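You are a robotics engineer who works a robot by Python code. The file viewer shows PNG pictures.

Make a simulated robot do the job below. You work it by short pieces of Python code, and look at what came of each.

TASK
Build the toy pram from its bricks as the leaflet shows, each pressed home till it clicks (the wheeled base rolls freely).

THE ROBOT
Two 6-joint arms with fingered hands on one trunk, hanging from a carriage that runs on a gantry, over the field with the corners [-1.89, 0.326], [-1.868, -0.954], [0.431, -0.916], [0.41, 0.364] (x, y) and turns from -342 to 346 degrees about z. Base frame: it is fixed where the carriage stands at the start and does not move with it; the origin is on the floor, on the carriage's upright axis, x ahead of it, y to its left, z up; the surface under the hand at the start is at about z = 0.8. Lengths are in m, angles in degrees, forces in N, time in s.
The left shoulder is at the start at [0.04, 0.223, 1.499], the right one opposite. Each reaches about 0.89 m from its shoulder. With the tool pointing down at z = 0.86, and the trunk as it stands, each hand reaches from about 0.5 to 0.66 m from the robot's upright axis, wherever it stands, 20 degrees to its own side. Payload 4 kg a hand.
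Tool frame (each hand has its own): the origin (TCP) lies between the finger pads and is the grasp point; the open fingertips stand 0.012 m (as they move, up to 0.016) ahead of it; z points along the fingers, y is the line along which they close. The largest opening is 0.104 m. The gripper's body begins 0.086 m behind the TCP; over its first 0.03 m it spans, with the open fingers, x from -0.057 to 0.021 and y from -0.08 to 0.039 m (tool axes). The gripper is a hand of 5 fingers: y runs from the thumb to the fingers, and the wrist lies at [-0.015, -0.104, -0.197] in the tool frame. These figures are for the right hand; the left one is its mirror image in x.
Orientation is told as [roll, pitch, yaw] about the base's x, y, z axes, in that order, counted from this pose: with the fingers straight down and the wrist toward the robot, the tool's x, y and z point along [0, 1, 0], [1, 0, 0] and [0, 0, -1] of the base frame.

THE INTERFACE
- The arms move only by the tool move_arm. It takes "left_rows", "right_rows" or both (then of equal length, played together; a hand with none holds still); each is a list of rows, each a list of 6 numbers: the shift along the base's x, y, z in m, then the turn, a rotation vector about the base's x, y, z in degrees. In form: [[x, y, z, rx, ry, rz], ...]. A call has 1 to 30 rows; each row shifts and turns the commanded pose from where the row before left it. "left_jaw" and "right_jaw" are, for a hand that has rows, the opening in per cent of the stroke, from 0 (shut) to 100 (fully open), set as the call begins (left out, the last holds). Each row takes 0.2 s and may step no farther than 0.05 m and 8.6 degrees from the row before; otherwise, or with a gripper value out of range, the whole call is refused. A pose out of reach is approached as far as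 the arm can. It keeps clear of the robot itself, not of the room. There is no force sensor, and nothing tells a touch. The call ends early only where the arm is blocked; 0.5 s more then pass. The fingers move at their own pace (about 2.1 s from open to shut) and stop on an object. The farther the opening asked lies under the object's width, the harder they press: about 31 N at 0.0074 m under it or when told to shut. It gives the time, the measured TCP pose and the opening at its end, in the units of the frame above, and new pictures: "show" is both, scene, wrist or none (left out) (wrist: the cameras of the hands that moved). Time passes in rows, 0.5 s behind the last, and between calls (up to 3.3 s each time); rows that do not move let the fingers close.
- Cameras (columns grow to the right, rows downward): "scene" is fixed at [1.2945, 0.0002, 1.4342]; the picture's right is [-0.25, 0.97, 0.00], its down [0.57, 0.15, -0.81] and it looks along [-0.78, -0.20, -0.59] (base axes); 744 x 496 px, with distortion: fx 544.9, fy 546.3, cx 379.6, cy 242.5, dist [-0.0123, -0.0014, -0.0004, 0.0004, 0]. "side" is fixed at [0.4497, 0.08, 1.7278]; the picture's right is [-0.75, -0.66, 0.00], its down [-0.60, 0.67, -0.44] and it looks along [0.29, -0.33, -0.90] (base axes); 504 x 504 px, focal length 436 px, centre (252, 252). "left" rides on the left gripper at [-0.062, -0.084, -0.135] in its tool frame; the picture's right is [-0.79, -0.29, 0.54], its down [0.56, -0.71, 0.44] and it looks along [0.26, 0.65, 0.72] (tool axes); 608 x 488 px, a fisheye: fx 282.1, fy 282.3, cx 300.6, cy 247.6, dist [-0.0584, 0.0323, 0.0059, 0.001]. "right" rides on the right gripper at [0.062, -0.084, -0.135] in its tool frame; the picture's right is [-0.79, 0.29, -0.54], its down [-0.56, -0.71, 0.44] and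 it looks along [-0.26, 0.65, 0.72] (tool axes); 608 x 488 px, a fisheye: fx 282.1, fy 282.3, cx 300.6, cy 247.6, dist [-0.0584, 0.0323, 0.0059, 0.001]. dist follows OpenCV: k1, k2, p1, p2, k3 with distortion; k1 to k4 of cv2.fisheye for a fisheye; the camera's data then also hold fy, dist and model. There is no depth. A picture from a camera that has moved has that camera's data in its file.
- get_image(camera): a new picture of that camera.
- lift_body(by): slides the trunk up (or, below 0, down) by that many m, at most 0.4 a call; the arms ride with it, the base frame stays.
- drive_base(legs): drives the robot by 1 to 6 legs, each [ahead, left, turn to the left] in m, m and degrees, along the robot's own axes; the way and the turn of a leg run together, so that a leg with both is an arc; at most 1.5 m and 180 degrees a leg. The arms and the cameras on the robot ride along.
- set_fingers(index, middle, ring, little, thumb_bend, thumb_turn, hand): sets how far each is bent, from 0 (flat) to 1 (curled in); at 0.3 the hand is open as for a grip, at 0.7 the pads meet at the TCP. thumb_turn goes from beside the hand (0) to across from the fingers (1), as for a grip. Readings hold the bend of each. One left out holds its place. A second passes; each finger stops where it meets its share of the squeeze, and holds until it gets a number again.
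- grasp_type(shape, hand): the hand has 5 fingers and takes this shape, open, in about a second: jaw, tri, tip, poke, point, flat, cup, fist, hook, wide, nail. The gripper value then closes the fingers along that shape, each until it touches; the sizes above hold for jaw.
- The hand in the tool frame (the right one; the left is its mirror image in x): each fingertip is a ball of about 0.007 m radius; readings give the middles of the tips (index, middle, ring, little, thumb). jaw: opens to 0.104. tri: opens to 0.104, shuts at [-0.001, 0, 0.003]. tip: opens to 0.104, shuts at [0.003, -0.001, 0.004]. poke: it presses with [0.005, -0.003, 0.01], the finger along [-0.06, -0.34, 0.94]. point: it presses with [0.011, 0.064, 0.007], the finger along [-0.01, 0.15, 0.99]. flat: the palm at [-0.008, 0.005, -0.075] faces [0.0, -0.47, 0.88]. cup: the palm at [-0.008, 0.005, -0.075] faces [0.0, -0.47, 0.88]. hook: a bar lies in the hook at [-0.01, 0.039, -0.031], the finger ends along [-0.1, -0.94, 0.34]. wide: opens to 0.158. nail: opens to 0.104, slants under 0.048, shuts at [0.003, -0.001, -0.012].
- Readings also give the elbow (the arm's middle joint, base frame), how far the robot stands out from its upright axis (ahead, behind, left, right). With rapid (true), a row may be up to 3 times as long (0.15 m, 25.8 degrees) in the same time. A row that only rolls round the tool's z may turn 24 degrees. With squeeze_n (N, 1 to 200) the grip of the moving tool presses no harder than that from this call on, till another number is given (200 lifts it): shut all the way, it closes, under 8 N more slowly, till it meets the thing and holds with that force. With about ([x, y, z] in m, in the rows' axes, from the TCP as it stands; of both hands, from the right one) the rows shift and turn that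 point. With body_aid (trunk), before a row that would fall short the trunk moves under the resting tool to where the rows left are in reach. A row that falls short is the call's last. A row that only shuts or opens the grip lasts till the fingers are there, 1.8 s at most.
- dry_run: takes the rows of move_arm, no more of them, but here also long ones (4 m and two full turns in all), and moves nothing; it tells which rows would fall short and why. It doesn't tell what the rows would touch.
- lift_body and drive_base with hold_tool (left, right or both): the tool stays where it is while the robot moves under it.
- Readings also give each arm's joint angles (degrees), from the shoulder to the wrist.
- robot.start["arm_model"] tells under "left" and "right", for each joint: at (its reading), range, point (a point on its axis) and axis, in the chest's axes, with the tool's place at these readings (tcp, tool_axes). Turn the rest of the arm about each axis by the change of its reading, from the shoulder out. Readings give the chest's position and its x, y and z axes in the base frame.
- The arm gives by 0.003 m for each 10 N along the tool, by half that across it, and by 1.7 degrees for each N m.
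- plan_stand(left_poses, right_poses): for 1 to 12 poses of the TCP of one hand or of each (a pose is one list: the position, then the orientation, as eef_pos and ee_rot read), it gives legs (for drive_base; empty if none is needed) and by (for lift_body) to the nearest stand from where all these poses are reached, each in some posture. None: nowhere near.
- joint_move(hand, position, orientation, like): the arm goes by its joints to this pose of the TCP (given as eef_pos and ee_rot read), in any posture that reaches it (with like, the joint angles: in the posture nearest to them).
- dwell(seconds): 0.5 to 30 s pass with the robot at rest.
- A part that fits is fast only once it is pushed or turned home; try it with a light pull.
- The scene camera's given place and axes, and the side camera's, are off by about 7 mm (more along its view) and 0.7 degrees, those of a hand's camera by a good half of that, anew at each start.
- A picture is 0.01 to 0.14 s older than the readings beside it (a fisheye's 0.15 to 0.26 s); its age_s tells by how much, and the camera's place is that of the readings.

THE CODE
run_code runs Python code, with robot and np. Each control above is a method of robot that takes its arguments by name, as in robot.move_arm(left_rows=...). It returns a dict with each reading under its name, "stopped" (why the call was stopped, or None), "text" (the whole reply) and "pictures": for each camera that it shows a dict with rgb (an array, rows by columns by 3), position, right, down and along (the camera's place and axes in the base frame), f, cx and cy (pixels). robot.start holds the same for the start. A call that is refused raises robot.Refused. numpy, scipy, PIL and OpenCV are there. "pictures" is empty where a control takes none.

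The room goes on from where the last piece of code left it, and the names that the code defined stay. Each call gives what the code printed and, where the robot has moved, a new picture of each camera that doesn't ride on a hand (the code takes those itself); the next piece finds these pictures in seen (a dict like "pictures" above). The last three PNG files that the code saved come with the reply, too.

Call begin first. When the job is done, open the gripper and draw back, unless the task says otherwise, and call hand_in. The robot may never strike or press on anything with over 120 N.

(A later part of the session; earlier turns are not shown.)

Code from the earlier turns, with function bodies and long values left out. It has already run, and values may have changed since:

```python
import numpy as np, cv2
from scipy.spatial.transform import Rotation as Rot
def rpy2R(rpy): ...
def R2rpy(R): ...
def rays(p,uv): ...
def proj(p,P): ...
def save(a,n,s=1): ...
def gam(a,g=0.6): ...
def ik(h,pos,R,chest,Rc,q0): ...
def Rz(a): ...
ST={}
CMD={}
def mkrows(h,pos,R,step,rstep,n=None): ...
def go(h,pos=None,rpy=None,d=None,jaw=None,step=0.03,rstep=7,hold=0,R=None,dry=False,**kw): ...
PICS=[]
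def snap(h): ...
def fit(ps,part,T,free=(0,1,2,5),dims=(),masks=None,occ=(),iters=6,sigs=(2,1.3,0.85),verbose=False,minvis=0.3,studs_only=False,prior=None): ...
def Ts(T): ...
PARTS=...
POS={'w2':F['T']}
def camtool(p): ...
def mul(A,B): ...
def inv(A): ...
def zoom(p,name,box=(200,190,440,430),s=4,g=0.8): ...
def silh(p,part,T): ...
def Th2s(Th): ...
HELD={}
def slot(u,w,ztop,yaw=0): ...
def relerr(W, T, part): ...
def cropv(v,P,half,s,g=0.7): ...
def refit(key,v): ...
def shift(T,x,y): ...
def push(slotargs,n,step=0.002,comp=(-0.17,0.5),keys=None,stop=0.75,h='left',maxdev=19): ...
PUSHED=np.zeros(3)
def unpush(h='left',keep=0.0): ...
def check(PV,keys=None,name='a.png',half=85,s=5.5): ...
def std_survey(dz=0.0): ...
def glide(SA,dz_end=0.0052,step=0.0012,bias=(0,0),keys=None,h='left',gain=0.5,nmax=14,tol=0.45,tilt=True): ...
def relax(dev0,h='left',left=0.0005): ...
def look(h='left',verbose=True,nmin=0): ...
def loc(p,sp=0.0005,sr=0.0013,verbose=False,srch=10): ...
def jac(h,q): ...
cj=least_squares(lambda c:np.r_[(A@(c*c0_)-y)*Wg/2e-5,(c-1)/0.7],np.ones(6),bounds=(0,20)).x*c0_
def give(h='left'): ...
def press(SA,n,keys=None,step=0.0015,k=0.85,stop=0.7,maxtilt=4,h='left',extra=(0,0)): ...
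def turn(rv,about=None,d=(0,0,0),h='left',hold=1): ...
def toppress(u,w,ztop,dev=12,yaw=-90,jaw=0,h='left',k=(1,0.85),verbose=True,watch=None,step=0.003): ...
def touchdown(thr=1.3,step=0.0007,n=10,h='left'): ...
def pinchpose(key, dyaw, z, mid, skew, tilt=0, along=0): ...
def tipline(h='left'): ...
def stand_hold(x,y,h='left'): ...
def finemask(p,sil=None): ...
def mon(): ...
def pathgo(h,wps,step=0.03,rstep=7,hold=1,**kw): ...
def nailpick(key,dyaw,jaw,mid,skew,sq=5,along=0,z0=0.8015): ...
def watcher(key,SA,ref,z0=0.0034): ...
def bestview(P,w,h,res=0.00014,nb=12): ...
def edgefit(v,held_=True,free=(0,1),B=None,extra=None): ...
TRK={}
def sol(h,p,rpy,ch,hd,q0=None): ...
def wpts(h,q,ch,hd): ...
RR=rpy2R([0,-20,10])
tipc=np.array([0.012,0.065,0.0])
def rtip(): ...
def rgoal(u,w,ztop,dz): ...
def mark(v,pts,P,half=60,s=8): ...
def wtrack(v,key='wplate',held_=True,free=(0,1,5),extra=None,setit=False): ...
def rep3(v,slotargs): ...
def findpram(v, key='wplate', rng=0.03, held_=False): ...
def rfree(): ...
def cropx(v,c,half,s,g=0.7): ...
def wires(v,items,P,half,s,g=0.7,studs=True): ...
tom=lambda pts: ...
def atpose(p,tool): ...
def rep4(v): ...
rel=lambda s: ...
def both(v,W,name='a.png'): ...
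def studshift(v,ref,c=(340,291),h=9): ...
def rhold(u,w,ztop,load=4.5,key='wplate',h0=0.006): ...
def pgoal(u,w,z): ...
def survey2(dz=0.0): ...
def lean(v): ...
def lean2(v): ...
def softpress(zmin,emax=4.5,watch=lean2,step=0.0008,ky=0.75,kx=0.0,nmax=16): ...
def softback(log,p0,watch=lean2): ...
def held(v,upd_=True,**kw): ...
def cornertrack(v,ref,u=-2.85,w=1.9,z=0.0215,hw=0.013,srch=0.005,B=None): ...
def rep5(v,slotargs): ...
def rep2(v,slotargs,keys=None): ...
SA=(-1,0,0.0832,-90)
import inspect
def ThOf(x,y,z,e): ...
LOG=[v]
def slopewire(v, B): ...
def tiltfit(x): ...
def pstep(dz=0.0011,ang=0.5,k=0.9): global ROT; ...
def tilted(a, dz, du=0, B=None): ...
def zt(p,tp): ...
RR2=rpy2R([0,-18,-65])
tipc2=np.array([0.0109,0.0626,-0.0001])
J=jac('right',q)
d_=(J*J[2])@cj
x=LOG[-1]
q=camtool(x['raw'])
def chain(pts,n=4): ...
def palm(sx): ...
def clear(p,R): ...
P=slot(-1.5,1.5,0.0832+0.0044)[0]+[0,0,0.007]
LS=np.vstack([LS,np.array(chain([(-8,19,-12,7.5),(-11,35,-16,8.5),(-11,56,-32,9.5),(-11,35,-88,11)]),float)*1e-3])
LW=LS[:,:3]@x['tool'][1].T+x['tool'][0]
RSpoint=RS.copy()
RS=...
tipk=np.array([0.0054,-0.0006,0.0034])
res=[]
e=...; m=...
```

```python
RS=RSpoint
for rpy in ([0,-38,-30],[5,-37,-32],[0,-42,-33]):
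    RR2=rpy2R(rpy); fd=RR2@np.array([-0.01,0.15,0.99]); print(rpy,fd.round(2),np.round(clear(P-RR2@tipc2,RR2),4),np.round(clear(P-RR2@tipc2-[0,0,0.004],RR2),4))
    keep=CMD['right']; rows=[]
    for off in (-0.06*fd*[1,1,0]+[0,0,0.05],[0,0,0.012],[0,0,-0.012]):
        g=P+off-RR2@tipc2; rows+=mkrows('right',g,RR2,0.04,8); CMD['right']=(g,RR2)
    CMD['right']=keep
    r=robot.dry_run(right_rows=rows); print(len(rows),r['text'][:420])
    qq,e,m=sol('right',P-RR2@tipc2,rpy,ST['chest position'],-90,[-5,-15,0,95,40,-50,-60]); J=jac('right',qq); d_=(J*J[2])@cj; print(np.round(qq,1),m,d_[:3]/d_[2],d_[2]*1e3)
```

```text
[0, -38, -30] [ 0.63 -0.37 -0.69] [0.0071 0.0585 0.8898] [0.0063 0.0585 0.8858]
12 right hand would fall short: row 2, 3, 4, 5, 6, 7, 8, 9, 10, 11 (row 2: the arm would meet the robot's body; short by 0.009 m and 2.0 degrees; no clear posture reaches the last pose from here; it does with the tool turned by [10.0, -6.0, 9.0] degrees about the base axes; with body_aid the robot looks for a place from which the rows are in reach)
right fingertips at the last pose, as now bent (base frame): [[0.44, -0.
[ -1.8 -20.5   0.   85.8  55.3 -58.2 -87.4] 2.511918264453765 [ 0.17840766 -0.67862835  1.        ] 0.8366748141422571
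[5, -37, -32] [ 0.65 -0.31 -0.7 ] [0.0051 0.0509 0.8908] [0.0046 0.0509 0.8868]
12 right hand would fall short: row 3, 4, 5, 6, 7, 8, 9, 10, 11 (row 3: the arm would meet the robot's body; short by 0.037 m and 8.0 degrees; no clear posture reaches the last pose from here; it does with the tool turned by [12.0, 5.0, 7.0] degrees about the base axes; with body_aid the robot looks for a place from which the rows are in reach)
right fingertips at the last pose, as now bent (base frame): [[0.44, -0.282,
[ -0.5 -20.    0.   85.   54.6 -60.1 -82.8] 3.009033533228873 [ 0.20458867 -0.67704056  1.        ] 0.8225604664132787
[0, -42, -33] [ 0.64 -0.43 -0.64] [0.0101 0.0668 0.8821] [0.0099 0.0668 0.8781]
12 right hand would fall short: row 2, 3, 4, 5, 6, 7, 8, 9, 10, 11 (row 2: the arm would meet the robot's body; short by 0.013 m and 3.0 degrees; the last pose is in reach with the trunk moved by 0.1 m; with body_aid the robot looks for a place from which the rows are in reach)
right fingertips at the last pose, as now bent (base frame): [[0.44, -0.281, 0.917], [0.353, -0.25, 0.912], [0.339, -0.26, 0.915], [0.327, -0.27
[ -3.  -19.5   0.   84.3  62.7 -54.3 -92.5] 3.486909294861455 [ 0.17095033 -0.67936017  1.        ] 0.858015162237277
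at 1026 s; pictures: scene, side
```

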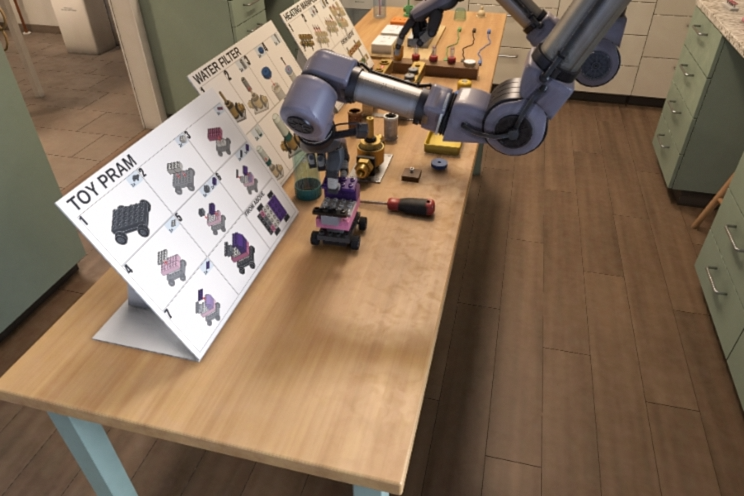

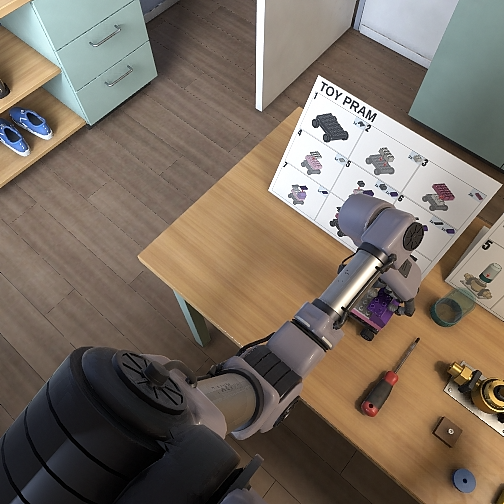

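```python
def tryr(rpy,P,verbose=False):
    R=rpy2R(rpy); fd=R@np.array([-0.01,0.15,0.99]); keep=CMD['right']; rows=[]
    for g,Rr in ((keep[0]+[0,-0.03,0.0],R),(P+[-0.08,0.01,0.06]-R@tipc2,R),(P+[0,0,0.012]-R@tipc2,R),(P+[0,0.004,-0.012]-R@tipc2,R)):
        rows+=mkrows('right',g,Rr,0.05,8.5); CMD['right']=(g,Rr)
    CMD['right']=keep
    t=robot.dry_run(right_rows=rows)['text']; return len(rows),t.split('\n')[0][:260]
cands=[]
for yaw in range(-35,16,5):
    for pitch in (-30,-35,-40,-45,-50):
        for roll in (-40,-30,-20,-10,0,10,20):
            R=rpy2R([roll,pitch,yaw]); p=P-R@tipc2; c=clear(p,R)
            if c[0]<0.005 or c[1]<0.012: continue
            qq,e,m=sol('right',p,[roll,pitch,yaw],ST['chest position'],-90,[-5,-15,0,95,40,-50,-60])
            if e<0.002 and qq[1]>-17: 
                fd=R@np.array([-0.01,0.15,0.99]); cands.append((roll,pitch,yaw,round(c[0]*1e3),round(c[1]*1e3),float(round(c[2],3)),round(np.degrees(np.arccos(-fd[2]))),np.round(qq).astype(int).tolist()))
cands.sort(key=lambda r:r[6]); print(len(cands))
for c in cands[:22]: print(c,tryr(c[:3],P))
```

```text
34
(10, -45, -35, 6, 49, 0.874, 54, [2, -15, 0, 77, 72, -59, -91]) (18, "right hand would fall short: row 16, 17 (row 16: the arm would meet the robot's body; short by 0.015 m and 0.0 degrees; no clear posture reaches the last pose from here; it does with the tool turned by [11.0, 5.0, 9.0] degrees about the base axes; with body_ai")
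(0, -45, -30, 8, 58, 0.876, 54, [0, -17, 0, 80, 70, -56, -97]) (18, "right hand would fall short: row 16, 17 (row 16: the arm would meet the robot's body; short by 0.028 m and 0.0 degrees; no clear posture reaches the last pose from here; it does with the tool turned by [12.0, 5.0, 8.0] degrees about the base axes; with body_ai")
(-10, -45, -20, 6, 49, 0.877, 54, [1, -16, 0, 78, 71, -58, -104]) (19, "right hand would fall short: row 17, 18 (row 17: the arm would meet the robot's body; short by 0.021 m and 0.0 degrees; no clear posture reaches the last pose from here; it does with the tool turned by [12.0, 7.0, 6.0] degrees about the base axes; with body_ai")
(-30, -40, -5, 9, 50, 0.884, 56, [0, -17, 0, 81, 68, -58, -117]) (19, "right hand would fall short: row 17, 18 (row 17: the arm would meet the robot's body; short by 0.03 m and 0.0 degrees; the last pose is in reach with the trunk moved by 0.1 m; with body_aid the robot looks for a place from which the rows are in reach)")
(-30, -40, 0, 5, 29, 0.884, 56, [4, -15, 0, 78, 69, -62, -117]) (20, "right hand would fall short: row 18, 19 (row 18: the arm would meet the robot's body; short by 0.01 m and 0.0 degrees; the last pose is in reach with the trunk moved by 0.05 m; with body_aid the robot looks for a place from which the rows are in reach)")
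(-20, -45, -15, 10, 58, 0.877, 57, [0, -16, 0, 80, 73, -56, -112]) (19, "right hand would fall short: row 17, 18 (row 17: the arm would meet the robot's body; short by 0.027 m and 0.0 degrees; no clear posture reaches the last pose from here; it does with the tool turned by [10.0, -3.0, 11.0] degrees about the base axes; with body_")
(-20, -45, -10, 6, 39, 0.877, 57, [3, -15, 0, 76, 74, -60, -112]) (19, "right hand would fall short: row 17, 18 (row 17: the arm would meet the robot's body; short by 0.006 m and 0.0 degrees; the last pose is in reach with the trunk moved by 0.05 m; with body_aid the robot looks for a place from which the rows are in reach)")
(-40, -35, 5, 7, 40, 0.891, 58, [2, -17, 0, 81, 66, -61, -125]) (20, "right hand would fall short: row 18, 19 (row 18: the arm would meet the robot's body; short by 0.026 m and 0.0 degrees; the last pose is in reach with the trunk moved by 0.1 m; with body_aid the robot looks for a place from which the rows are in reach)")
(0, -50, -35, 11, 73, 0.867, 59, [-2, -16, 0, 77, 81, -52, -106]) (18, "right hand would fall short: row 16, 17 (row 16: the arm would meet the robot's body; short by 0.027 m and 0.0 degrees; no clear posture reaches the last pose from here; it does with the tool turned by [8.0, -5.0, 12.0] degrees about the base axes; with body_a")
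(10, -50, -35, 7, 49, 0.865, 59, [4, -13, 0, 70, 83, -59, -100]) (18, "right hand would fall short: row 17 (row 17: the arm would meet the robot's body; short by 0.039 m and 0.0 degrees; the last pose is in reach with the trunk moved by 0.05 m; with body_aid the robot looks for a place from which the rows are in reach)")
(-10, -50, -30, 11, 80, 0.868, 59, [-3, -17, 0, 78, 82, -49, -113]) (18, "right hand would fall short: row 16, 17 (row 16: the arm would meet the robot's body; short by 0.038 m and 0.0 degrees; no clear posture reaches the last pose from here; with body_aid the robot looks for a place from which the rows are in reach)")
(0, -50, -30, 9, 58, 0.867, 59, [2, -14, 0, 74, 81, -56, -105]) (18, "right hand would fall short: row 16, 17 (row 16: the arm would meet the robot's body; short by 0.004 m and 0.0 degrees; the last pose is in reach with the trunk moved by 0.05 m; with body_aid the robot looks for a place from which the rows are in reach)")
(-10, -50, -25, 11, 65, 0.868, 59, [0, -15, 0, 76, 82, -54, -112]) (18, "right hand would fall short: row 16, 17 (row 16: the arm would meet the robot's body; short by 0.016 m and 0.0 degrees; the last pose is in reach with the trunk moved by 0.05 m; with body_aid the robot looks for a place from which the rows are in reach)")
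(-10, -50, -20, 7, 49, 0.868, 59, [3, -14, 0, 72, 82, -58, -111]) (19, "right hand would fall short: row 18 (row 18: the arm would meet the robot's body; short by 0.042 m and 0.0 degrees; the last pose is in reach with the trunk moved by 0.05 m; with body_aid the robot looks for a place from which the rows are in reach)")
(-30, -45, -10, 11, 66, 0.875, 60, [-1, -16, 0, 79, 78, -53, -123]) (19, "right hand would fall short: row 17, 18 (row 17: the arm would meet the robot's body; short by 0.028 m and 0.0 degrees; no clear posture reaches the last pose from here; it does with the tool turned by [10.0, -2.0, 11.0] degrees about the base axes; with body_")
(-30, -45, -5, 10, 50, 0.875, 60, [2, -15, 0, 76, 78, -58, -122]) (20, "right hand would fall short: row 18, 19 (row 18: the arm would meet the robot's body; short by 0.006 m and 0.0 degrees; the last pose is in reach with the trunk moved by 0.05 m; with body_aid the robot looks for a place from which the rows are in reach)")
(-30, -45, 0, 5, 29, 0.875, 60, [6, -13, 0, 72, 79, -62, -122]) (20, "right hand would fall short: row 19 (row 19: the arm would meet the robot's body; short by 0.035 m and 0.0 degrees; the last pose is in reach with the trunk moved by 0.05 m; with body_aid the robot looks for a place from which the rows are in reach)")
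(-20, -50, -20, 11, 73, 0.867, 61, [-2, -16, 0, 76, 84, -52, -121]) (19, "right hand would fall short: row 17, 18 (row 17: the arm would meet the robot's body; short by 0.025 m and 0.0 degrees; the last pose is in reach with the trunk moved by 0.05 m; with body_aid the robot looks for a place from which the rows are in reach)")
(-20, -50, -15, 10, 58, 0.867, 61, [2, -14, 0, 73, 84, -56, -119]) (19, "right hand would fall short: row 18 (row 18: the arm would meet the robot's body; short by 0.046 m and 0.0 degrees; the last pose is in reach with the trunk moved by 0.05 m; with body_aid the robot looks for a place from which the rows are in reach)")
(-20, -50, -10, 5, 39, 0.867, 61, [6, -13, 0, 69, 84, -60, -119]) (19, "right hand would fall short: row 18 (row 18: the arm would meet the robot's body; short by 0.029 m and 0.0 degrees; the last pose is in reach with the trunk moved by 0.05 m; with body_aid the robot looks for a place from which the rows are in reach)")
(-40, -40, 0, 11, 59, 0.881, 61, [0, -16, 0, 80, 75, -56, -128]) (20, "right hand would fall short: row 18, 19 (row 18: the arm would meet the robot's body; short by 0.024 m and 0.0 degrees; no clear posture reaches the last pose from here; it does with the tool turned by [11.0, 0.0, 10.0] degrees about the base axes; with body_a")
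(-40, -40, 5, 8, 39, 0.881, 61, [3, -15, 0, 76, 75, -60, -128]) (20, "right hand would fall short: row 18, 19 (row 18: the arm would meet the robot's body; short by 0.004 m and 0.0 degrees; the last pose is in reach with the trunk moved by 0.05 m; with body_aid the robot looks for a place from which the rows are in reach)")
at 1026 s; pictures: scene, side
```

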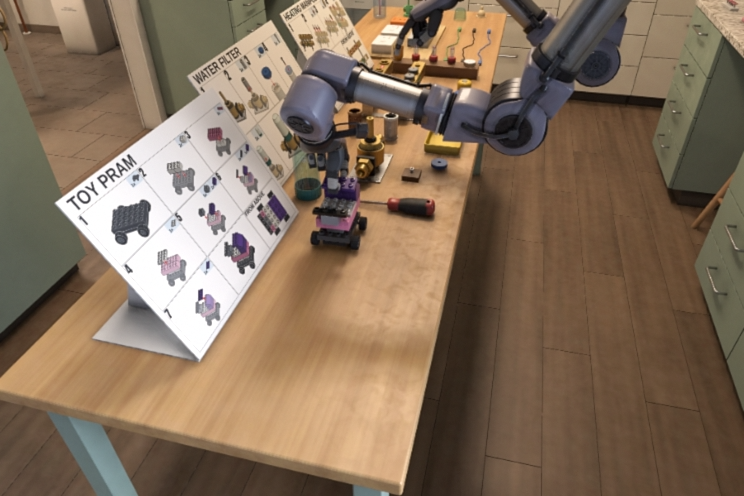

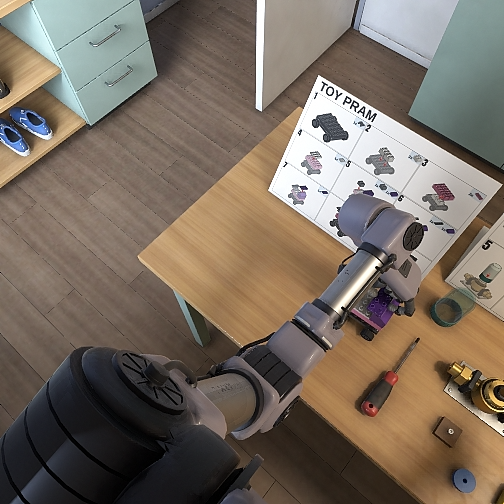

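```python
PS={'a':9.0,'dz':0.0032}
def pm(v,verbose=True,keep=True):
    B=wtrack(v,'wplate',free=(0,1)); TRK['B']=B; Tslot=mul(B,mul(inv(POS['base']),slot(*SA)))
    T=tilted(PS['a'],PS['dz'],B=B); q=camtool(v['raw'])
    for it in range(2):
        m=finemask(v['raw'],silh(q,PARTS['pplate'],mul(inv(v['tool']),T)))
        F=fit([v],PARTS['pplate'],T,free=(0,1,2,3,4,5),masks=[m],prior=(0.0005,0.0005,0.003,0.03,0.3,0.02),sigs=(2,1.3,0.85),minvis=0.1,iters=6)
        W=F['T']; d,r=relerr(W,Tslot,PARTS['pplate']); a=r[1]; row=d[2]+8*np.sin(np.radians(a)); T=tilted(a,row*1e-3,B=B)
    Th=mul(inv(v['tool']),W)
    if keep: PS.update(a=a,dz=row*1e-3,W=W); HELD['Th']=Th
    tl=B[1].T@(v['tool'][0]-Tslot[0])*1e3
    if verbose: print(f"#{v['id']} rel",d.round(2),'row',round(row,2),'tilt',r.round(1),'| tool',tl.round(1),'dev',v['dev'].round(1),'| inhand',Th2s(Th),'| pram',((B[0]-POS['base'][0])*1e3)[:2].round(1),ST['left_grip_width'],(v['raw']['tips'][[0,4]]*1e3).round(1).tolist())
    return d,r,row,tl
PS.update(a=0,dz=0.005)
for x in LOG: 
    HELD['Th']=mul(inv(x['tool']),tilted(PS['a'],PS['dz'])); pm(x)
```

```text
#780 rel [ 0.05 -0.11  5.93] row 5.79 tilt [-0.1 -1.   0.1] | tool [-1.  -4.   0.1] dev [ 0.6  1.1 -1.1] | inhand [-4.15 -1.55 -5.49] [ 0.33 -4.44 82.26] | pram [1.  0.3] 0.0266 [[-8.3, 17.9, -12.0], [0.1, -22.2, -12.4]]
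#781 rel [ 0.03 -0.17  5.63] row 5.5 tilt [-0.3 -0.9  0.2] | tool [-0.9 -4.   0. ] dev [ 0.5  1.1 -0.2] | inhand [-4.07 -1.44 -5.29] [ 0.23 -4.61 82.33] | pram [0.8 0.3] 0.0266 [[-8.3, 17.9, -12.0], [0.1, -22.2, -12.4]]
#782 rel [ 0.25 -0.16  3.46] row 3.39 tilt [ 0.1 -0.5  0.2] | tool [-0.4 -4.1 -1.7] dev [ 0.7  0.5 -1. ] | inhand [-4.16 -1.2  -4.84] [-0.15 -4.28 82.38] | pram [ 0.4 -0.2] 0.0266 [[-8.3, 17.9, -12.0], [-1.4, -22.0, -13.3]]
#783 rel [ 0.45 -0.22  3.47] row 3.34 tilt [ 0.2 -0.9  0.3] | tool [-0.4 -4.3 -2. ] dev [ 0.9 -0.  -0.2] | inhand [-4.28 -1.37 -5.11] [ 0.24 -4.15 82.44] | pram [ 0.6 -0.6] 0.0266 [[-8.3, 17.9, -12.0], [-1.4, -22.0, -13.3]]
#784 rel [ 0.56 -0.06  3.52] row 3.58 tilt [-0.2  0.5  0.3] | tool [-0.3 -4.2 -2.4] dev [0.7 0.5 0.3] | inhand [-4.42 -1.64 -5.59] [-1.12 -4.51 82.47] | pram [ 0.4 -0.1] 0.0266 [[-8.4, 17.8, -13.1], [-1.4, -22.0, -13.3]]
#785 rel [ 0.47 -0.05  3.36] row 3.15 tilt [-0.2 -1.5  0.4] | tool [ 0.1 -4.1 -2.3] dev [ 0.4 -0.2  1.7] | inhand [-4.41 -0.92 -5.34] [ 0.89 -4.4  82.47] | pram [-0.1 -0.1] 0.0266 [[-7.8, 18.8, -11.9], [-1.4, -22.0, -13.3]]
#786 rel [ 0.46 -0.09  3.09] row 2.92 tilt [-0.  -1.2  0.3] | tool [-0.1 -4.3 -3. ] dev [-0.1 -1.   2.2] | inhand [-4.52 -1.08 -5.73] [ 0.66 -4.1  82.39] | pram [-0.4  0. ] 0.0266 [[-7.8, 18.8, -11.9], [-1.4, -22.0, -13.3]]
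#787 rel [ 0.44 -0.07  3.06] row 2.94 tilt [-0.1 -0.8  0.3] | tool [ 0.1 -4.  -2.9] dev [-0.7 -2.   3.5] | inhand [-4.3  -0.87 -5.62] [ 0.33 -4.37 82.31] | pram [-1.  -0.5] 0.0266 [[-7.3, 19.0, -12.8], [-1.4, -22.0, -13.3]]
#788 rel [ 0.29 -0.21  2.62] row 2.89 tilt [0.5 1.9 0.2] | tool [ 0.2 -3.6 -4.3] dev [ 0.8 -2.4  3.3] | inhand [-3.76 -0.91 -6.6 ] [-2.4  -3.8  82.28] | pram [ 0.7 -0.6] 0.0266 [[-7.8, 19.4, -11.5], [0.6, -21.1, -13.9]]
#791 rel [0.15 0.07 1.57] row 2.57 tilt [-0.7  7.2  0.4] | tool [ 0.7 -2.2 -7. ] dev [ 0.7 -1.3  1.7] | inhand [-2.96 -0.77 -8.28] [-8.18 -5.21 82.36] | pram [ 0.2 -0.1] 0.0266 [[-7.8, 19.4, -11.5], [0.6, -21.1, -13.9]]
#792 rel [-0.05  0.04  1.17] row 2.28 tilt [-1.3  8.   0.3] | tool [ 0.7 -2.  -7.7] dev [-0.7 -1.4  2.1] | inhand [-2.77 -0.72 -8.58] [-9.36 -5.66 82.3 ] | pram [-1.   0.3] 0.0266 [[-7.8, 19.4, -11.5], [0.6, -21.1, -13.9]]
#793 rel [0.26 0.11 1.68] row 2.95 tilt [-1.2  9.2  0.4] | tool [ 0.6 -1.9 -8.7] dev [ 0.  -2.6  2.2] | inhand [ -2.72  -1.45 -10.02] [-11.21  -5.55  82.39] | pram [ 0.  -0.1] 0.0266 [[-7.8, 19.4, -11.5], [0.6, -21.1, -13.9]]
at 1026 s; pictures: none, as the robot has not moved
```

```python
go('left',d=[0,0,0],hold=1,squeeze_n=8); v=look(verbose=False); LOG.append(v); d,r,row,tl=pm(v)
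def level(ang,d=(0,0,0),**kw):
    B=TRK['B']; piv=mul(B,(np.array([-1.5*.016+0.002,0,0.0768+PS['dz']]),np.eye(3)))[0]
    dR=Rot.from_rotvec(B[1]@[0,-ang,0],degrees=True).as_matrix(); arm=LOG[-1]['tool'][0]-piv
    go('left',CMD['left'][0]+(dR@arm-arm)+np.array(d),R=dR@CMD['left'][1],rstep=1.01,hold=1,**kw)
    v=look(verbose=False); LOG.append(v); return pm(v)
if r[1]<11.5 and ST['left_grip_width']>0.024: d,r,row,tl=level(2)
save(np.hstack([zoom(x,None,box=(255,235,375,365),s=5) for x in LOG[-3:]]),'a.png')
```

```text
#796 rel [0.23 0.29 1.54] row 2.88 tilt [-1.5  9.6  0.3] | tool [ 0.4 -2.  -8.9] dev [ 0.1 -2.5  2. ] | inhand [ -3.06  -1.67 -10.06] [-11.69  -5.81  82.35] | pram [0.2 0.2] 0.0263 [[-8.2, 18.1, -12.9], [-0.1, -22.3, -13.3]]
#797 rel [0.21 0.28 1.28] row 2.8 tilt [-0.1 10.9  0.5] | tool [ 0.4 -2.6 -8.9] dev [ 0.3 -2.3  1.8] | inhand [-3.37 -2.22 -9.67] [-15.24  -4.41  82.44] | pram [0.6 0.9] 0.0262 [[-8.2, 18.1, -12.9], [-0.1, -22.3, -13.3]]
at 1028 s; pictures: scene, side, a.png
```

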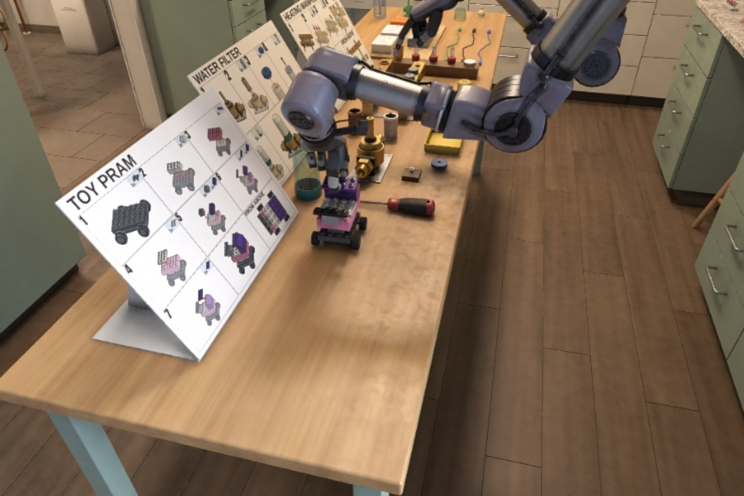

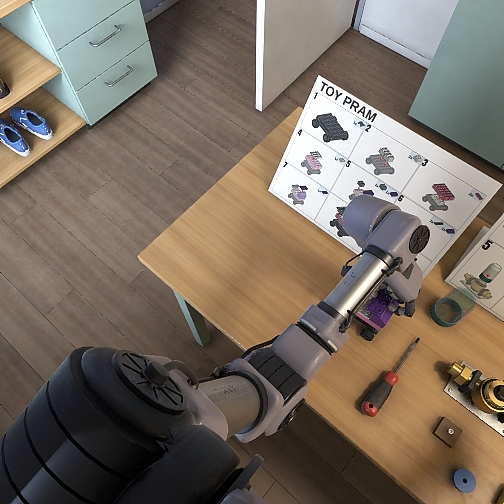

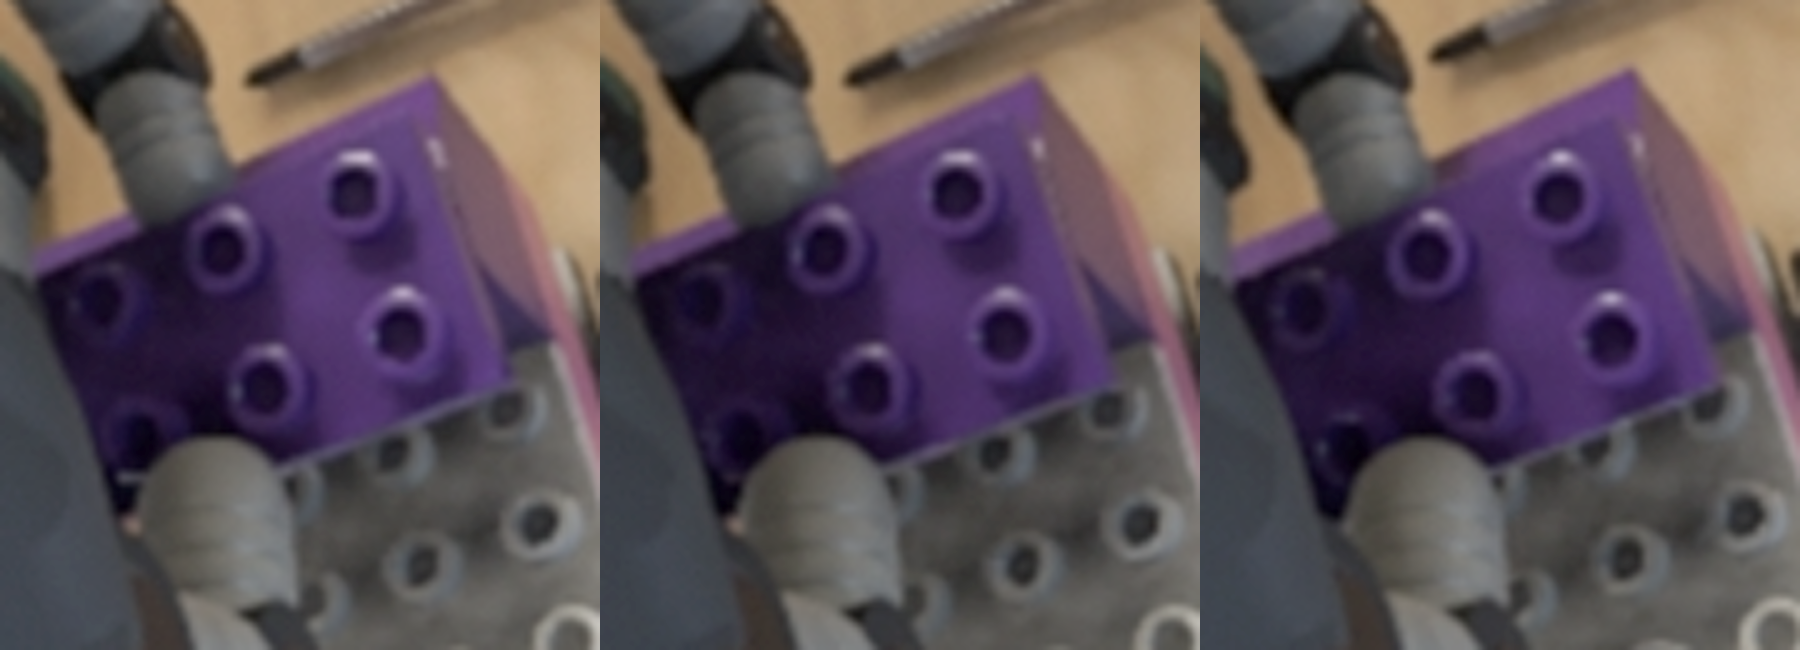

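```python
scs=[p for p in PICS[-14:] if p['cam']=='scene']; scs.append(snap('scene')); print([p['id'] for p in scs])
c=slot(-1,0,0.08,0)[0]; u0=proj(scs[0],c)[0]; print(u0)
x0_,y0_=int(u0[0])-24,int(u0[1])-18
def crop(p,s=12): return cv2.resize(p['rgb'][y0_:y0_+62,x0_:x0_+48],None,fx=s,fy=s,interpolation=cv2.INTER_CUBIC)
save(np.hstack([gam(crop(p),0.7) for p in scs]),'a.png')
def eccshift(a,b,box):
    x0,y0,x1,y1=box; g=lambda p:cv2.GaussianBlur(p['rgb'].astype(np.float32).mean(2),(0,0),0.6)
    A=g(a); Bm=g(b); A=A*Bm[170:260,300:380].mean()/A[170:260,300:380].mean()
    best=None; s=np.zeros(2)
    gy,gx=np.gradient(A); sl=(slice(y0,y1),slice(x0,x1))
    for it in range(12):
        Bw=cv2.warpAffine(Bm,np.array([[1,0,s[0]],[0,1,s[1]]],np.float32),Bm.shape[::-1],flags=cv2.INTER_CUBIC|cv2.WARP_INVERSE_MAP)
        J=np.c_[gx[sl].ravel(),gy[sl].ravel(),np.ones(gx[sl].size),A[sl].ravel()-A[sl].mean()]; r=(A-Bw)[sl].ravel(); s+=np.linalg.lstsq(J,r,rcond=None)[0][:2]
    return s
print(x0_,y0_)
```

```text
[790, 795, 798]
[334.16846287 187.86295655]
310 169
at 1028 s; pictures: a.png
```

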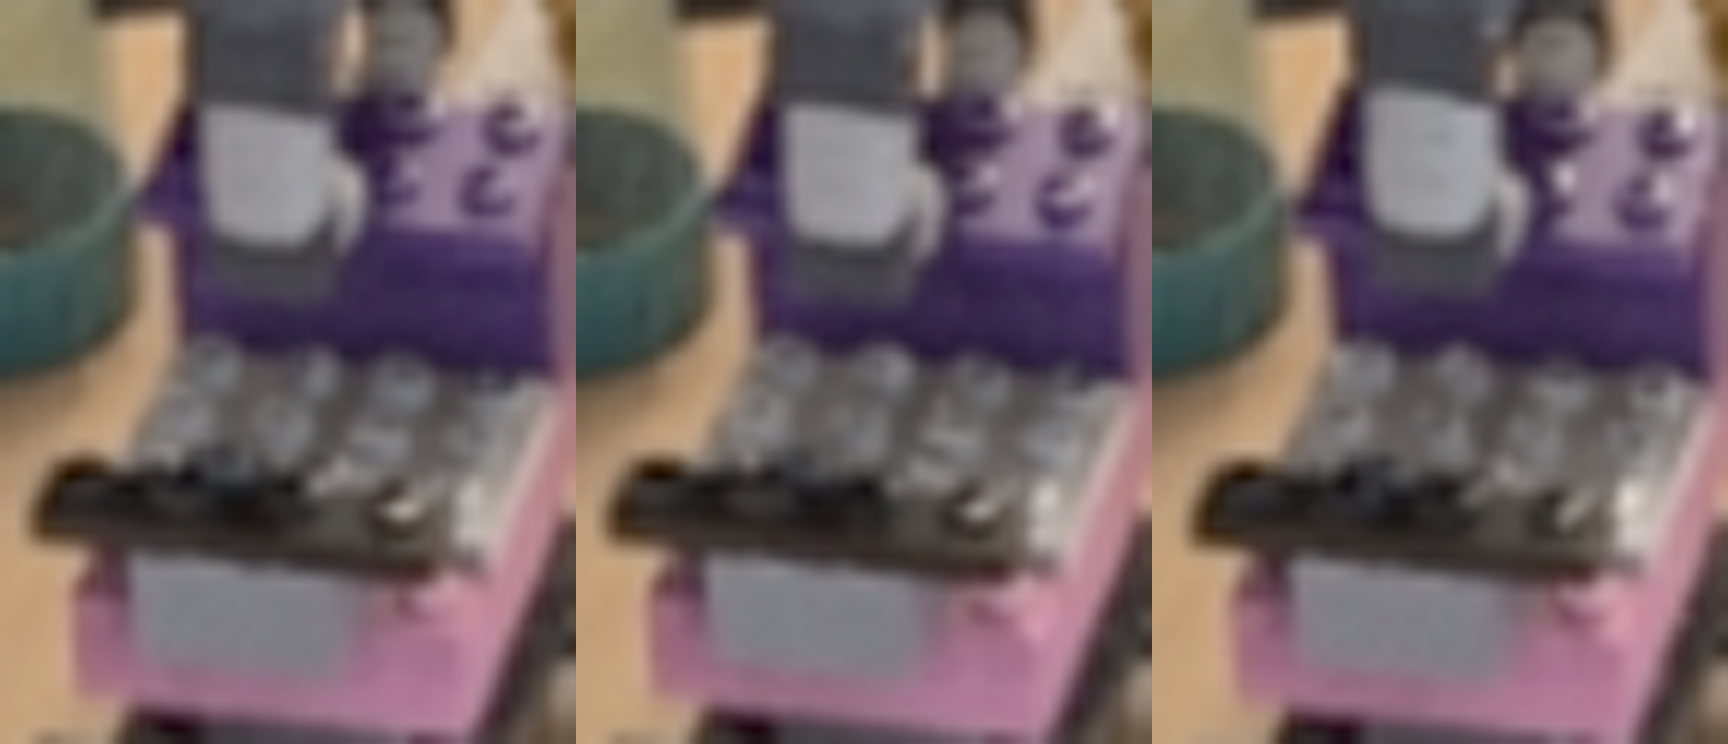

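```python
x=LOG[-1]; LW=LS[:,:3]@x['tool'][1].T+x['tool'][0]; POS['base']=TRK['B']
P=mul(PS['W'],(np.array([-0.024,-0.008,0.0044]),np.eye(3)))[0]+[0,0,0.007]; print(P,slot(-1.5,1.5,0.0832+0.003+0.0044+0.007)[0])
f0=np.array([-0.01,0.15,0.99]); f0/=np.linalg.norm(f0); A0=Rot.align_vectors([[0,0,1]],[f0])[0].as_matrix()
def RF(az,lean,spin): return rpy2R([0,-lean,az])@Rz(spin)@A0
cands=[]
for az in range(-45,6,5):
    for lean in (50,55,60,65,70,75,80):
        for spin in range(-90,121,15):
            R=RF(az,lean,spin); p=P-R@tipc2; c=clear(p,R)
            if c[0]<0.005 or c[1]<0.012 or c[2]<0.845: continue
            qq,e,m=ik('right',p,R,np.array(ST['chest position']),Rz(-90),[5,-12,0,75,75,-60,-100])
            if e<0.002 and qq[1]>-12.5: cands.append((az,lean,spin,round(c[0]*1e3),round(c[1]*1e3),float(round(c[2],3)),float(round(m,1)),np.round(qq).astype(int).tolist()))
cands.sort(key=lambda r:r[1]); print(len(cands))
for c in cands[:40]: print(c)
```

```text
[ 0.44438645 -0.28223898  0.92718814] [ 0.44222615 -0.28263403  0.9276    ]
50
(-35, 65, -15, 6, 48, 0.864, 11.0, [6, -12, 0, 66, 91, -60, -125])
(-30, 65, 0, 7, 59, 0.858, 11.0, [5, -12, 0, 64, 94, -59, -116])
(-20, 65, 15, 8, 51, 0.858, 11.4, [7, -12, 0, 61, 93, -61, -102])
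(-10, 65, 30, 10, 42, 0.864, 11.2, [8, -12, 0, 62, 89, -63, -85])
(-5, 65, 30, 7, 20, 0.864, 12.3, [13, -11, 0, 56, 88, -67, -86])
(0, 65, 45, 11, 31, 0.871, 10.6, [8, -12, 0, 65, 81, -65, -66])
(-45, 70, -30, 13, 61, 0.866, 10.7, [4, -12, 0, 67, 95, -58, -143])
(-40, 70, -45, 6, 15, 0.882, 11.3, [9, -12, 0, 67, 85, -66, -146])
(-40, 70, -30, 9, 40, 0.866, 11.9, [8, -11, 0, 63, 94, -63, -142])
(-40, 70, -15, 10, 66, 0.855, 11.5, [6, -11, 0, 60, 103, -59, -137])
(-35, 70, -30, 5, 18, 0.866, 12.9, [12, -10, 0, 57, 94, -67, -142])
(-35, 70, -15, 6, 47, 0.855, 12.6, [10, -10, 0, 56, 101, -63, -136])
(-35, 70, 0, 11, 75, 0.85, 11.5, [6, -11, 0, 57, 107, -59, -128])
(-30, 70, 0, 8, 59, 0.85, 12.6, [10, -10, 0, 52, 105, -63, -126])
(-30, 70, 15, 14, 81, 0.85, 10.7, [5, -12, 0, 58, 107, -56, -115])
(-25, 70, 15, 14, 72, 0.85, 11.9, [8, -11, 0, 54, 105, -60, -113])
(-20, 70, 15, 10, 51, 0.85, 12.9, [12, -10, 0, 49, 104, -65, -112])
(-15, 70, 15, 6, 29, 0.85, 13.9, [18, -9, 0, 40, 103, -69, -113])
(-15, 70, 30, 14, 64, 0.855, 11.7, [8, -11, 0, 56, 100, -61, -94])
(-10, 70, 30, 13, 43, 0.855, 12.7, [13, -10, 0, 50, 98, -65, -94])
(-5, 70, 30, 10, 20, 0.855, 13.6, [18, -9, 0, 42, 98, -70, -95])
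(-5, 70, 45, 12, 53, 0.863, 11.0, [7, -12, 0, 61, 90, -62, -73])
(0, 70, 45, 10, 31, 0.863, 12.1, [12, -11, 0, 56, 90, -67, -73])
(-45, 75, -45, 12, 37, 0.875, 11.8, [8, -11, 0, 64, 94, -63, -155])
(-45, 75, -30, 14, 60, 0.859, 12.4, [8, -11, 0, 57, 105, -62, -153])
(-45, 75, -15, 15, 80, 0.848, 12.0, [8, -11, 0, 51, 115, -61, -150])
(-40, 75, -45, 8, 15, 0.875, 12.9, [12, -10, 0, 59, 93, -68, -155])
(-40, 75, -30, 10, 39, 0.859, 13.4, [12, -10, 0, 52, 104, -66, -152])
(-40, 75, -15, 10, 66, 0.848, 13.0, [12, -10, 0, 47, 113, -64, -148])
(-35, 75, -30, 5, 17, 0.859, 14.2, [18, -9, 0, 44, 103, -71, -153])
(-35, 75, -15, 6, 46, 0.848, 14.0, [17, -9, 0, 40, 111, -69, -148])
(-25, 75, 30, 14, 87, 0.848, 10.9, [7, -12, 0, 50, 115, -59, -109])
(-20, 75, 30, 14, 81, 0.848, 12.0, [10, -11, 0, 46, 112, -62, -106])
(-15, 75, 30, 14, 65, 0.848, 13.0, [15, -10, 0, 40, 110, -66, -105])
(-10, 75, 30, 13, 43, 0.848, 14.1, [23, -9, 0, 26, 110, -72, -108])
(-10, 75, 45, 13, 76, 0.855, 11.3, [8, -12, 0, 55, 102, -61, -82])
(-5, 75, 45, 12, 54, 0.855, 12.4, [12, -11, 0, 50, 100, -65, -81])
(0, 75, 45, 10, 32, 0.855, 13.4, [17, -10, 0, 42, 99, -70, -82])
(5, 75, 60, 7, 38, 0.858, 11.6, [10, -11, 0, 58, 88, -67, -56])
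(-45, 80, -60, 12, 20, 0.887, 5.0, [9, -11, 0, 65, 90, -67, -167])
at 1028 s; pictures: none, as the robot has not moved
```

```python
def edgey(p,cols,r0,r1,sign,ch=None):
    a=p['rgb'].astype(float).mean(2); out=[]
    for c in cols:
        col=a[r0:r1,c]; hi=col[:2].mean() if sign>0 else col[-2:].mean(); lo=col[-2:].mean() if sign>0 else col[:2].mean()
        f=np.clip((col-lo)/(hi-lo),-0.2,1.2); out.append(r0+(f.sum() if sign>0 else len(f)-f.sum()))
    return np.mean(out)
def stilt(p=None):
    p=p or snap('scene'); e=edgey(p,range(x0_+37,x0_+43),y0_+17,y0_+25,1); b=edgey(p,range(x0_+14,x0_+26),y0_+44,y0_+51,-1); return round(e,2),round(b,2),round(e-b,2)
print([stilt(p) for p in scs])
g=give()[0]; print(g)
for i in range(2):
    dd=-0.001*np.array([0.8*g[0],0.8*g[1],1]); PUSHED[:]+=dd
    d,r,row,tl=level(0,dd); print('     scene',stilt())
    if r[1]>13 or tl[2]<-10.2: break
save(np.hstack([zoom(x,None,box=(255,235,375,365),s=5) for x in LOG[-3:]]),'a.png')
```

```text
[(np.float64(189.63), np.float64(216.05), np.float64(-26.42)), (np.float64(190.89), np.float64(216.1), np.float64(-25.21)), (np.float64(191.3), np.float64(216.27), np.float64(-24.97))]
[-0.13169441 -0.82905471  1.        ]
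#799 rel [ 0.17 -0.26  0.87] row 2.39 tilt [-0.3 10.9  1. ] | tool [ 0.7 -3.1 -9. ] dev [-0.  -3.2  2.6] | inhand [-3.41 -1.9  -9.44] [-15.24  -4.5   82.96] | pram [-0.5  0.3] 0.0266 [[-8.2, 18.1, -12.9], [-0.1, -22.3, -13.3]]
     scene (np.float64(191.17), np.float64(216.32), np.float64(-25.14))
#801 rel [ 0.17 -0.18  0.71] row 2.21 tilt [-0.4 10.7  1. ] | tool [ 0.6 -3.1 -9.5] dev [ 0.2 -4.   3.1] | inhand [-3.45 -2.02 -9.79] [-15.03  -4.54  82.98] | pram [-0.   0.1] 0.0265 [[-8.2, 18.1, -12.9], [-0.1, -22.3, -13.3]]
     scene (np.float64(191.24), np.float64(216.26), np.float64(-25.02))
at 1029 s; pictures: scene, side, a.png
```

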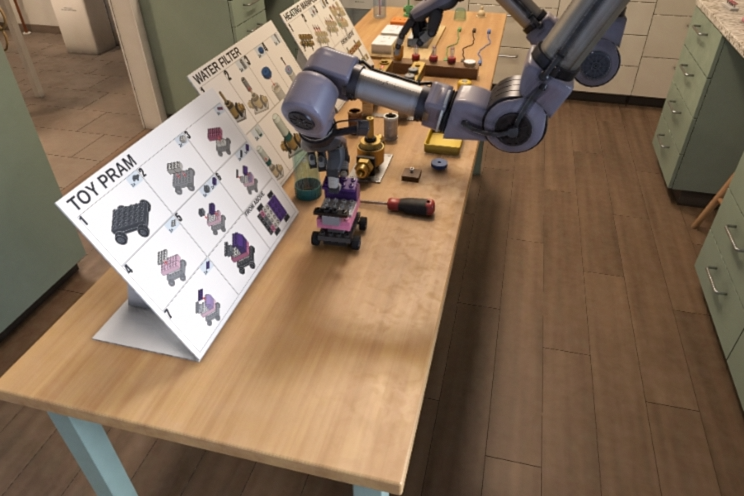

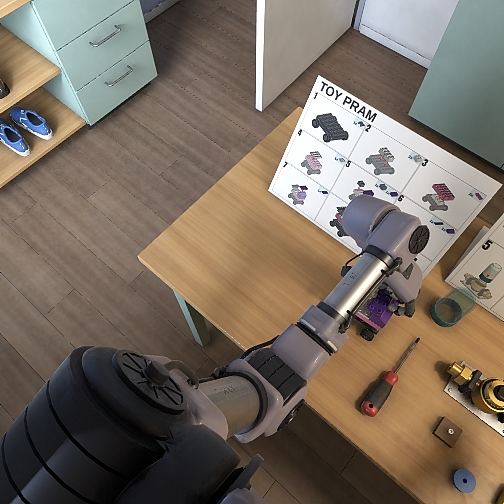

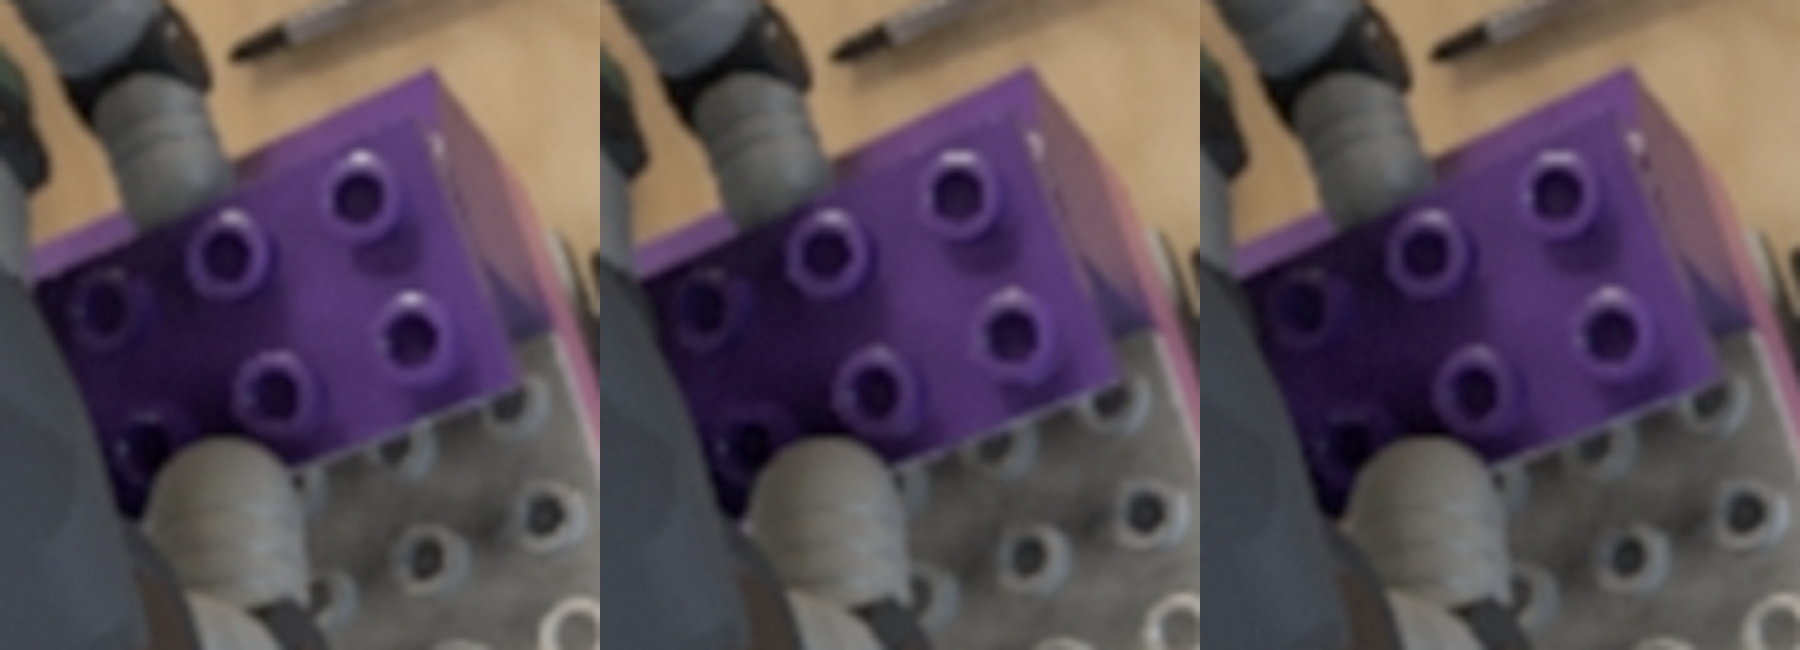

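```python
def st(ang,dz,**kw):
    g=give()[0]; dd=-dz*np.array([0.8*g[0],0.85*g[1],1]); PUSHED[:]+=dd
    out=level(ang,dd,**kw); s=float(stilt()[2]); print('     scene',s,'~',round(1.9+(s+26.42)*6.03,1)); return out+(s,)
d,r,row,tl,s=st(0,0.001)
if r[1]<13 and tl[2]>-10.8: d,r,row,tl,s=st(1.5,0.0005)
save(np.hstack([zoom(x,None,box=(255,235,375,365),s=5) for x in LOG[-3:]]),'a.png')
```

```text
#803 rel [ 0.29 -0.02  1.02] row 2.55 tilt [-0.6 11.1  0.9] | tool [ 0.7 -3.  -9.6] dev [-0.1 -4.4  4. ] | inhand [ -3.52  -2.1  -10.2 ] [-15.38  -4.56  82.84] | pram [-0.3  0.4] 0.0273 [[-7.8, 17.6, -13.8], [-0.1, -22.3, -13.3]]
     scene -25.2 ~ 9.3
#805 rel [0.19 0.12 1.1 ] row 2.79 tilt [-1.1 12.1  1.1] | tool [ 0.5 -2.5 -9.7] dev [ 0.5 -3.9  4.3] | inhand [ -3.17  -2.55 -10.26] [-17.6   -4.85  83.13] | pram [0.7 0.8] 0.0273 [[-7.8, 17.6, -13.8], [-0.1, -22.3, -13.3]]
     scene -26.22 ~ 3.1
at 1030 s; pictures: scene, side, a.png
```

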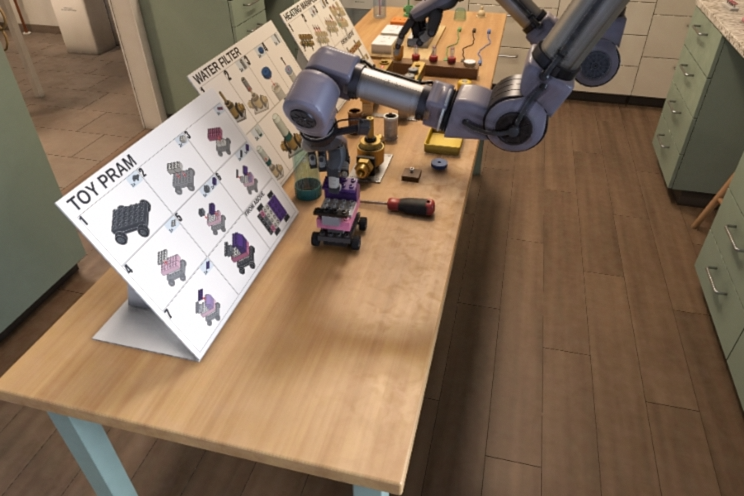

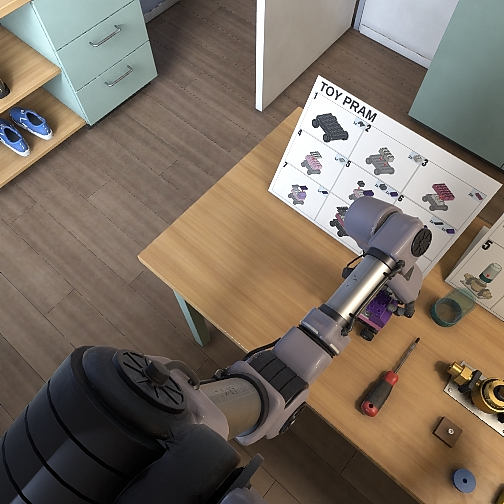

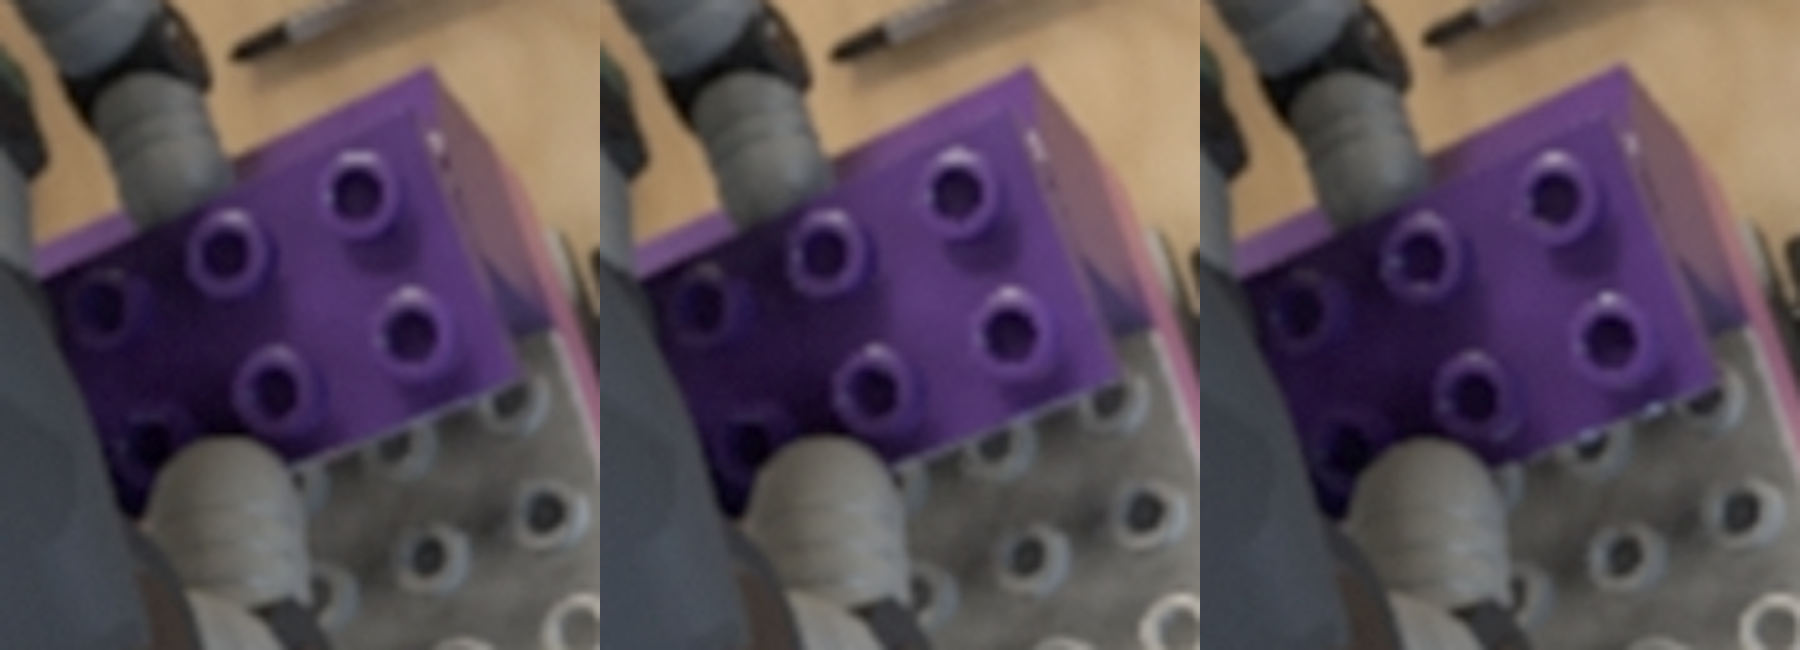

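```python
scs=[p for p in PICS[-20:] if p['cam']=='scene']; print([p['id'] for p in scs])
save(np.hstack([gam(crop(p,9),0.7) for p in scs[-4:]]),'a.png')
sd=snap('side'); save(cropv(sd,slot(-1,0,0.08,0)[0],36,12),'b.png'); zoom(LOG[-1],'c.png',box=(255,235,375,365),s=8)
```

```text
[790, 795, 798, 800, 802, 804, 806]
at 1030 s; pictures: a.png, b.png, c.png
```

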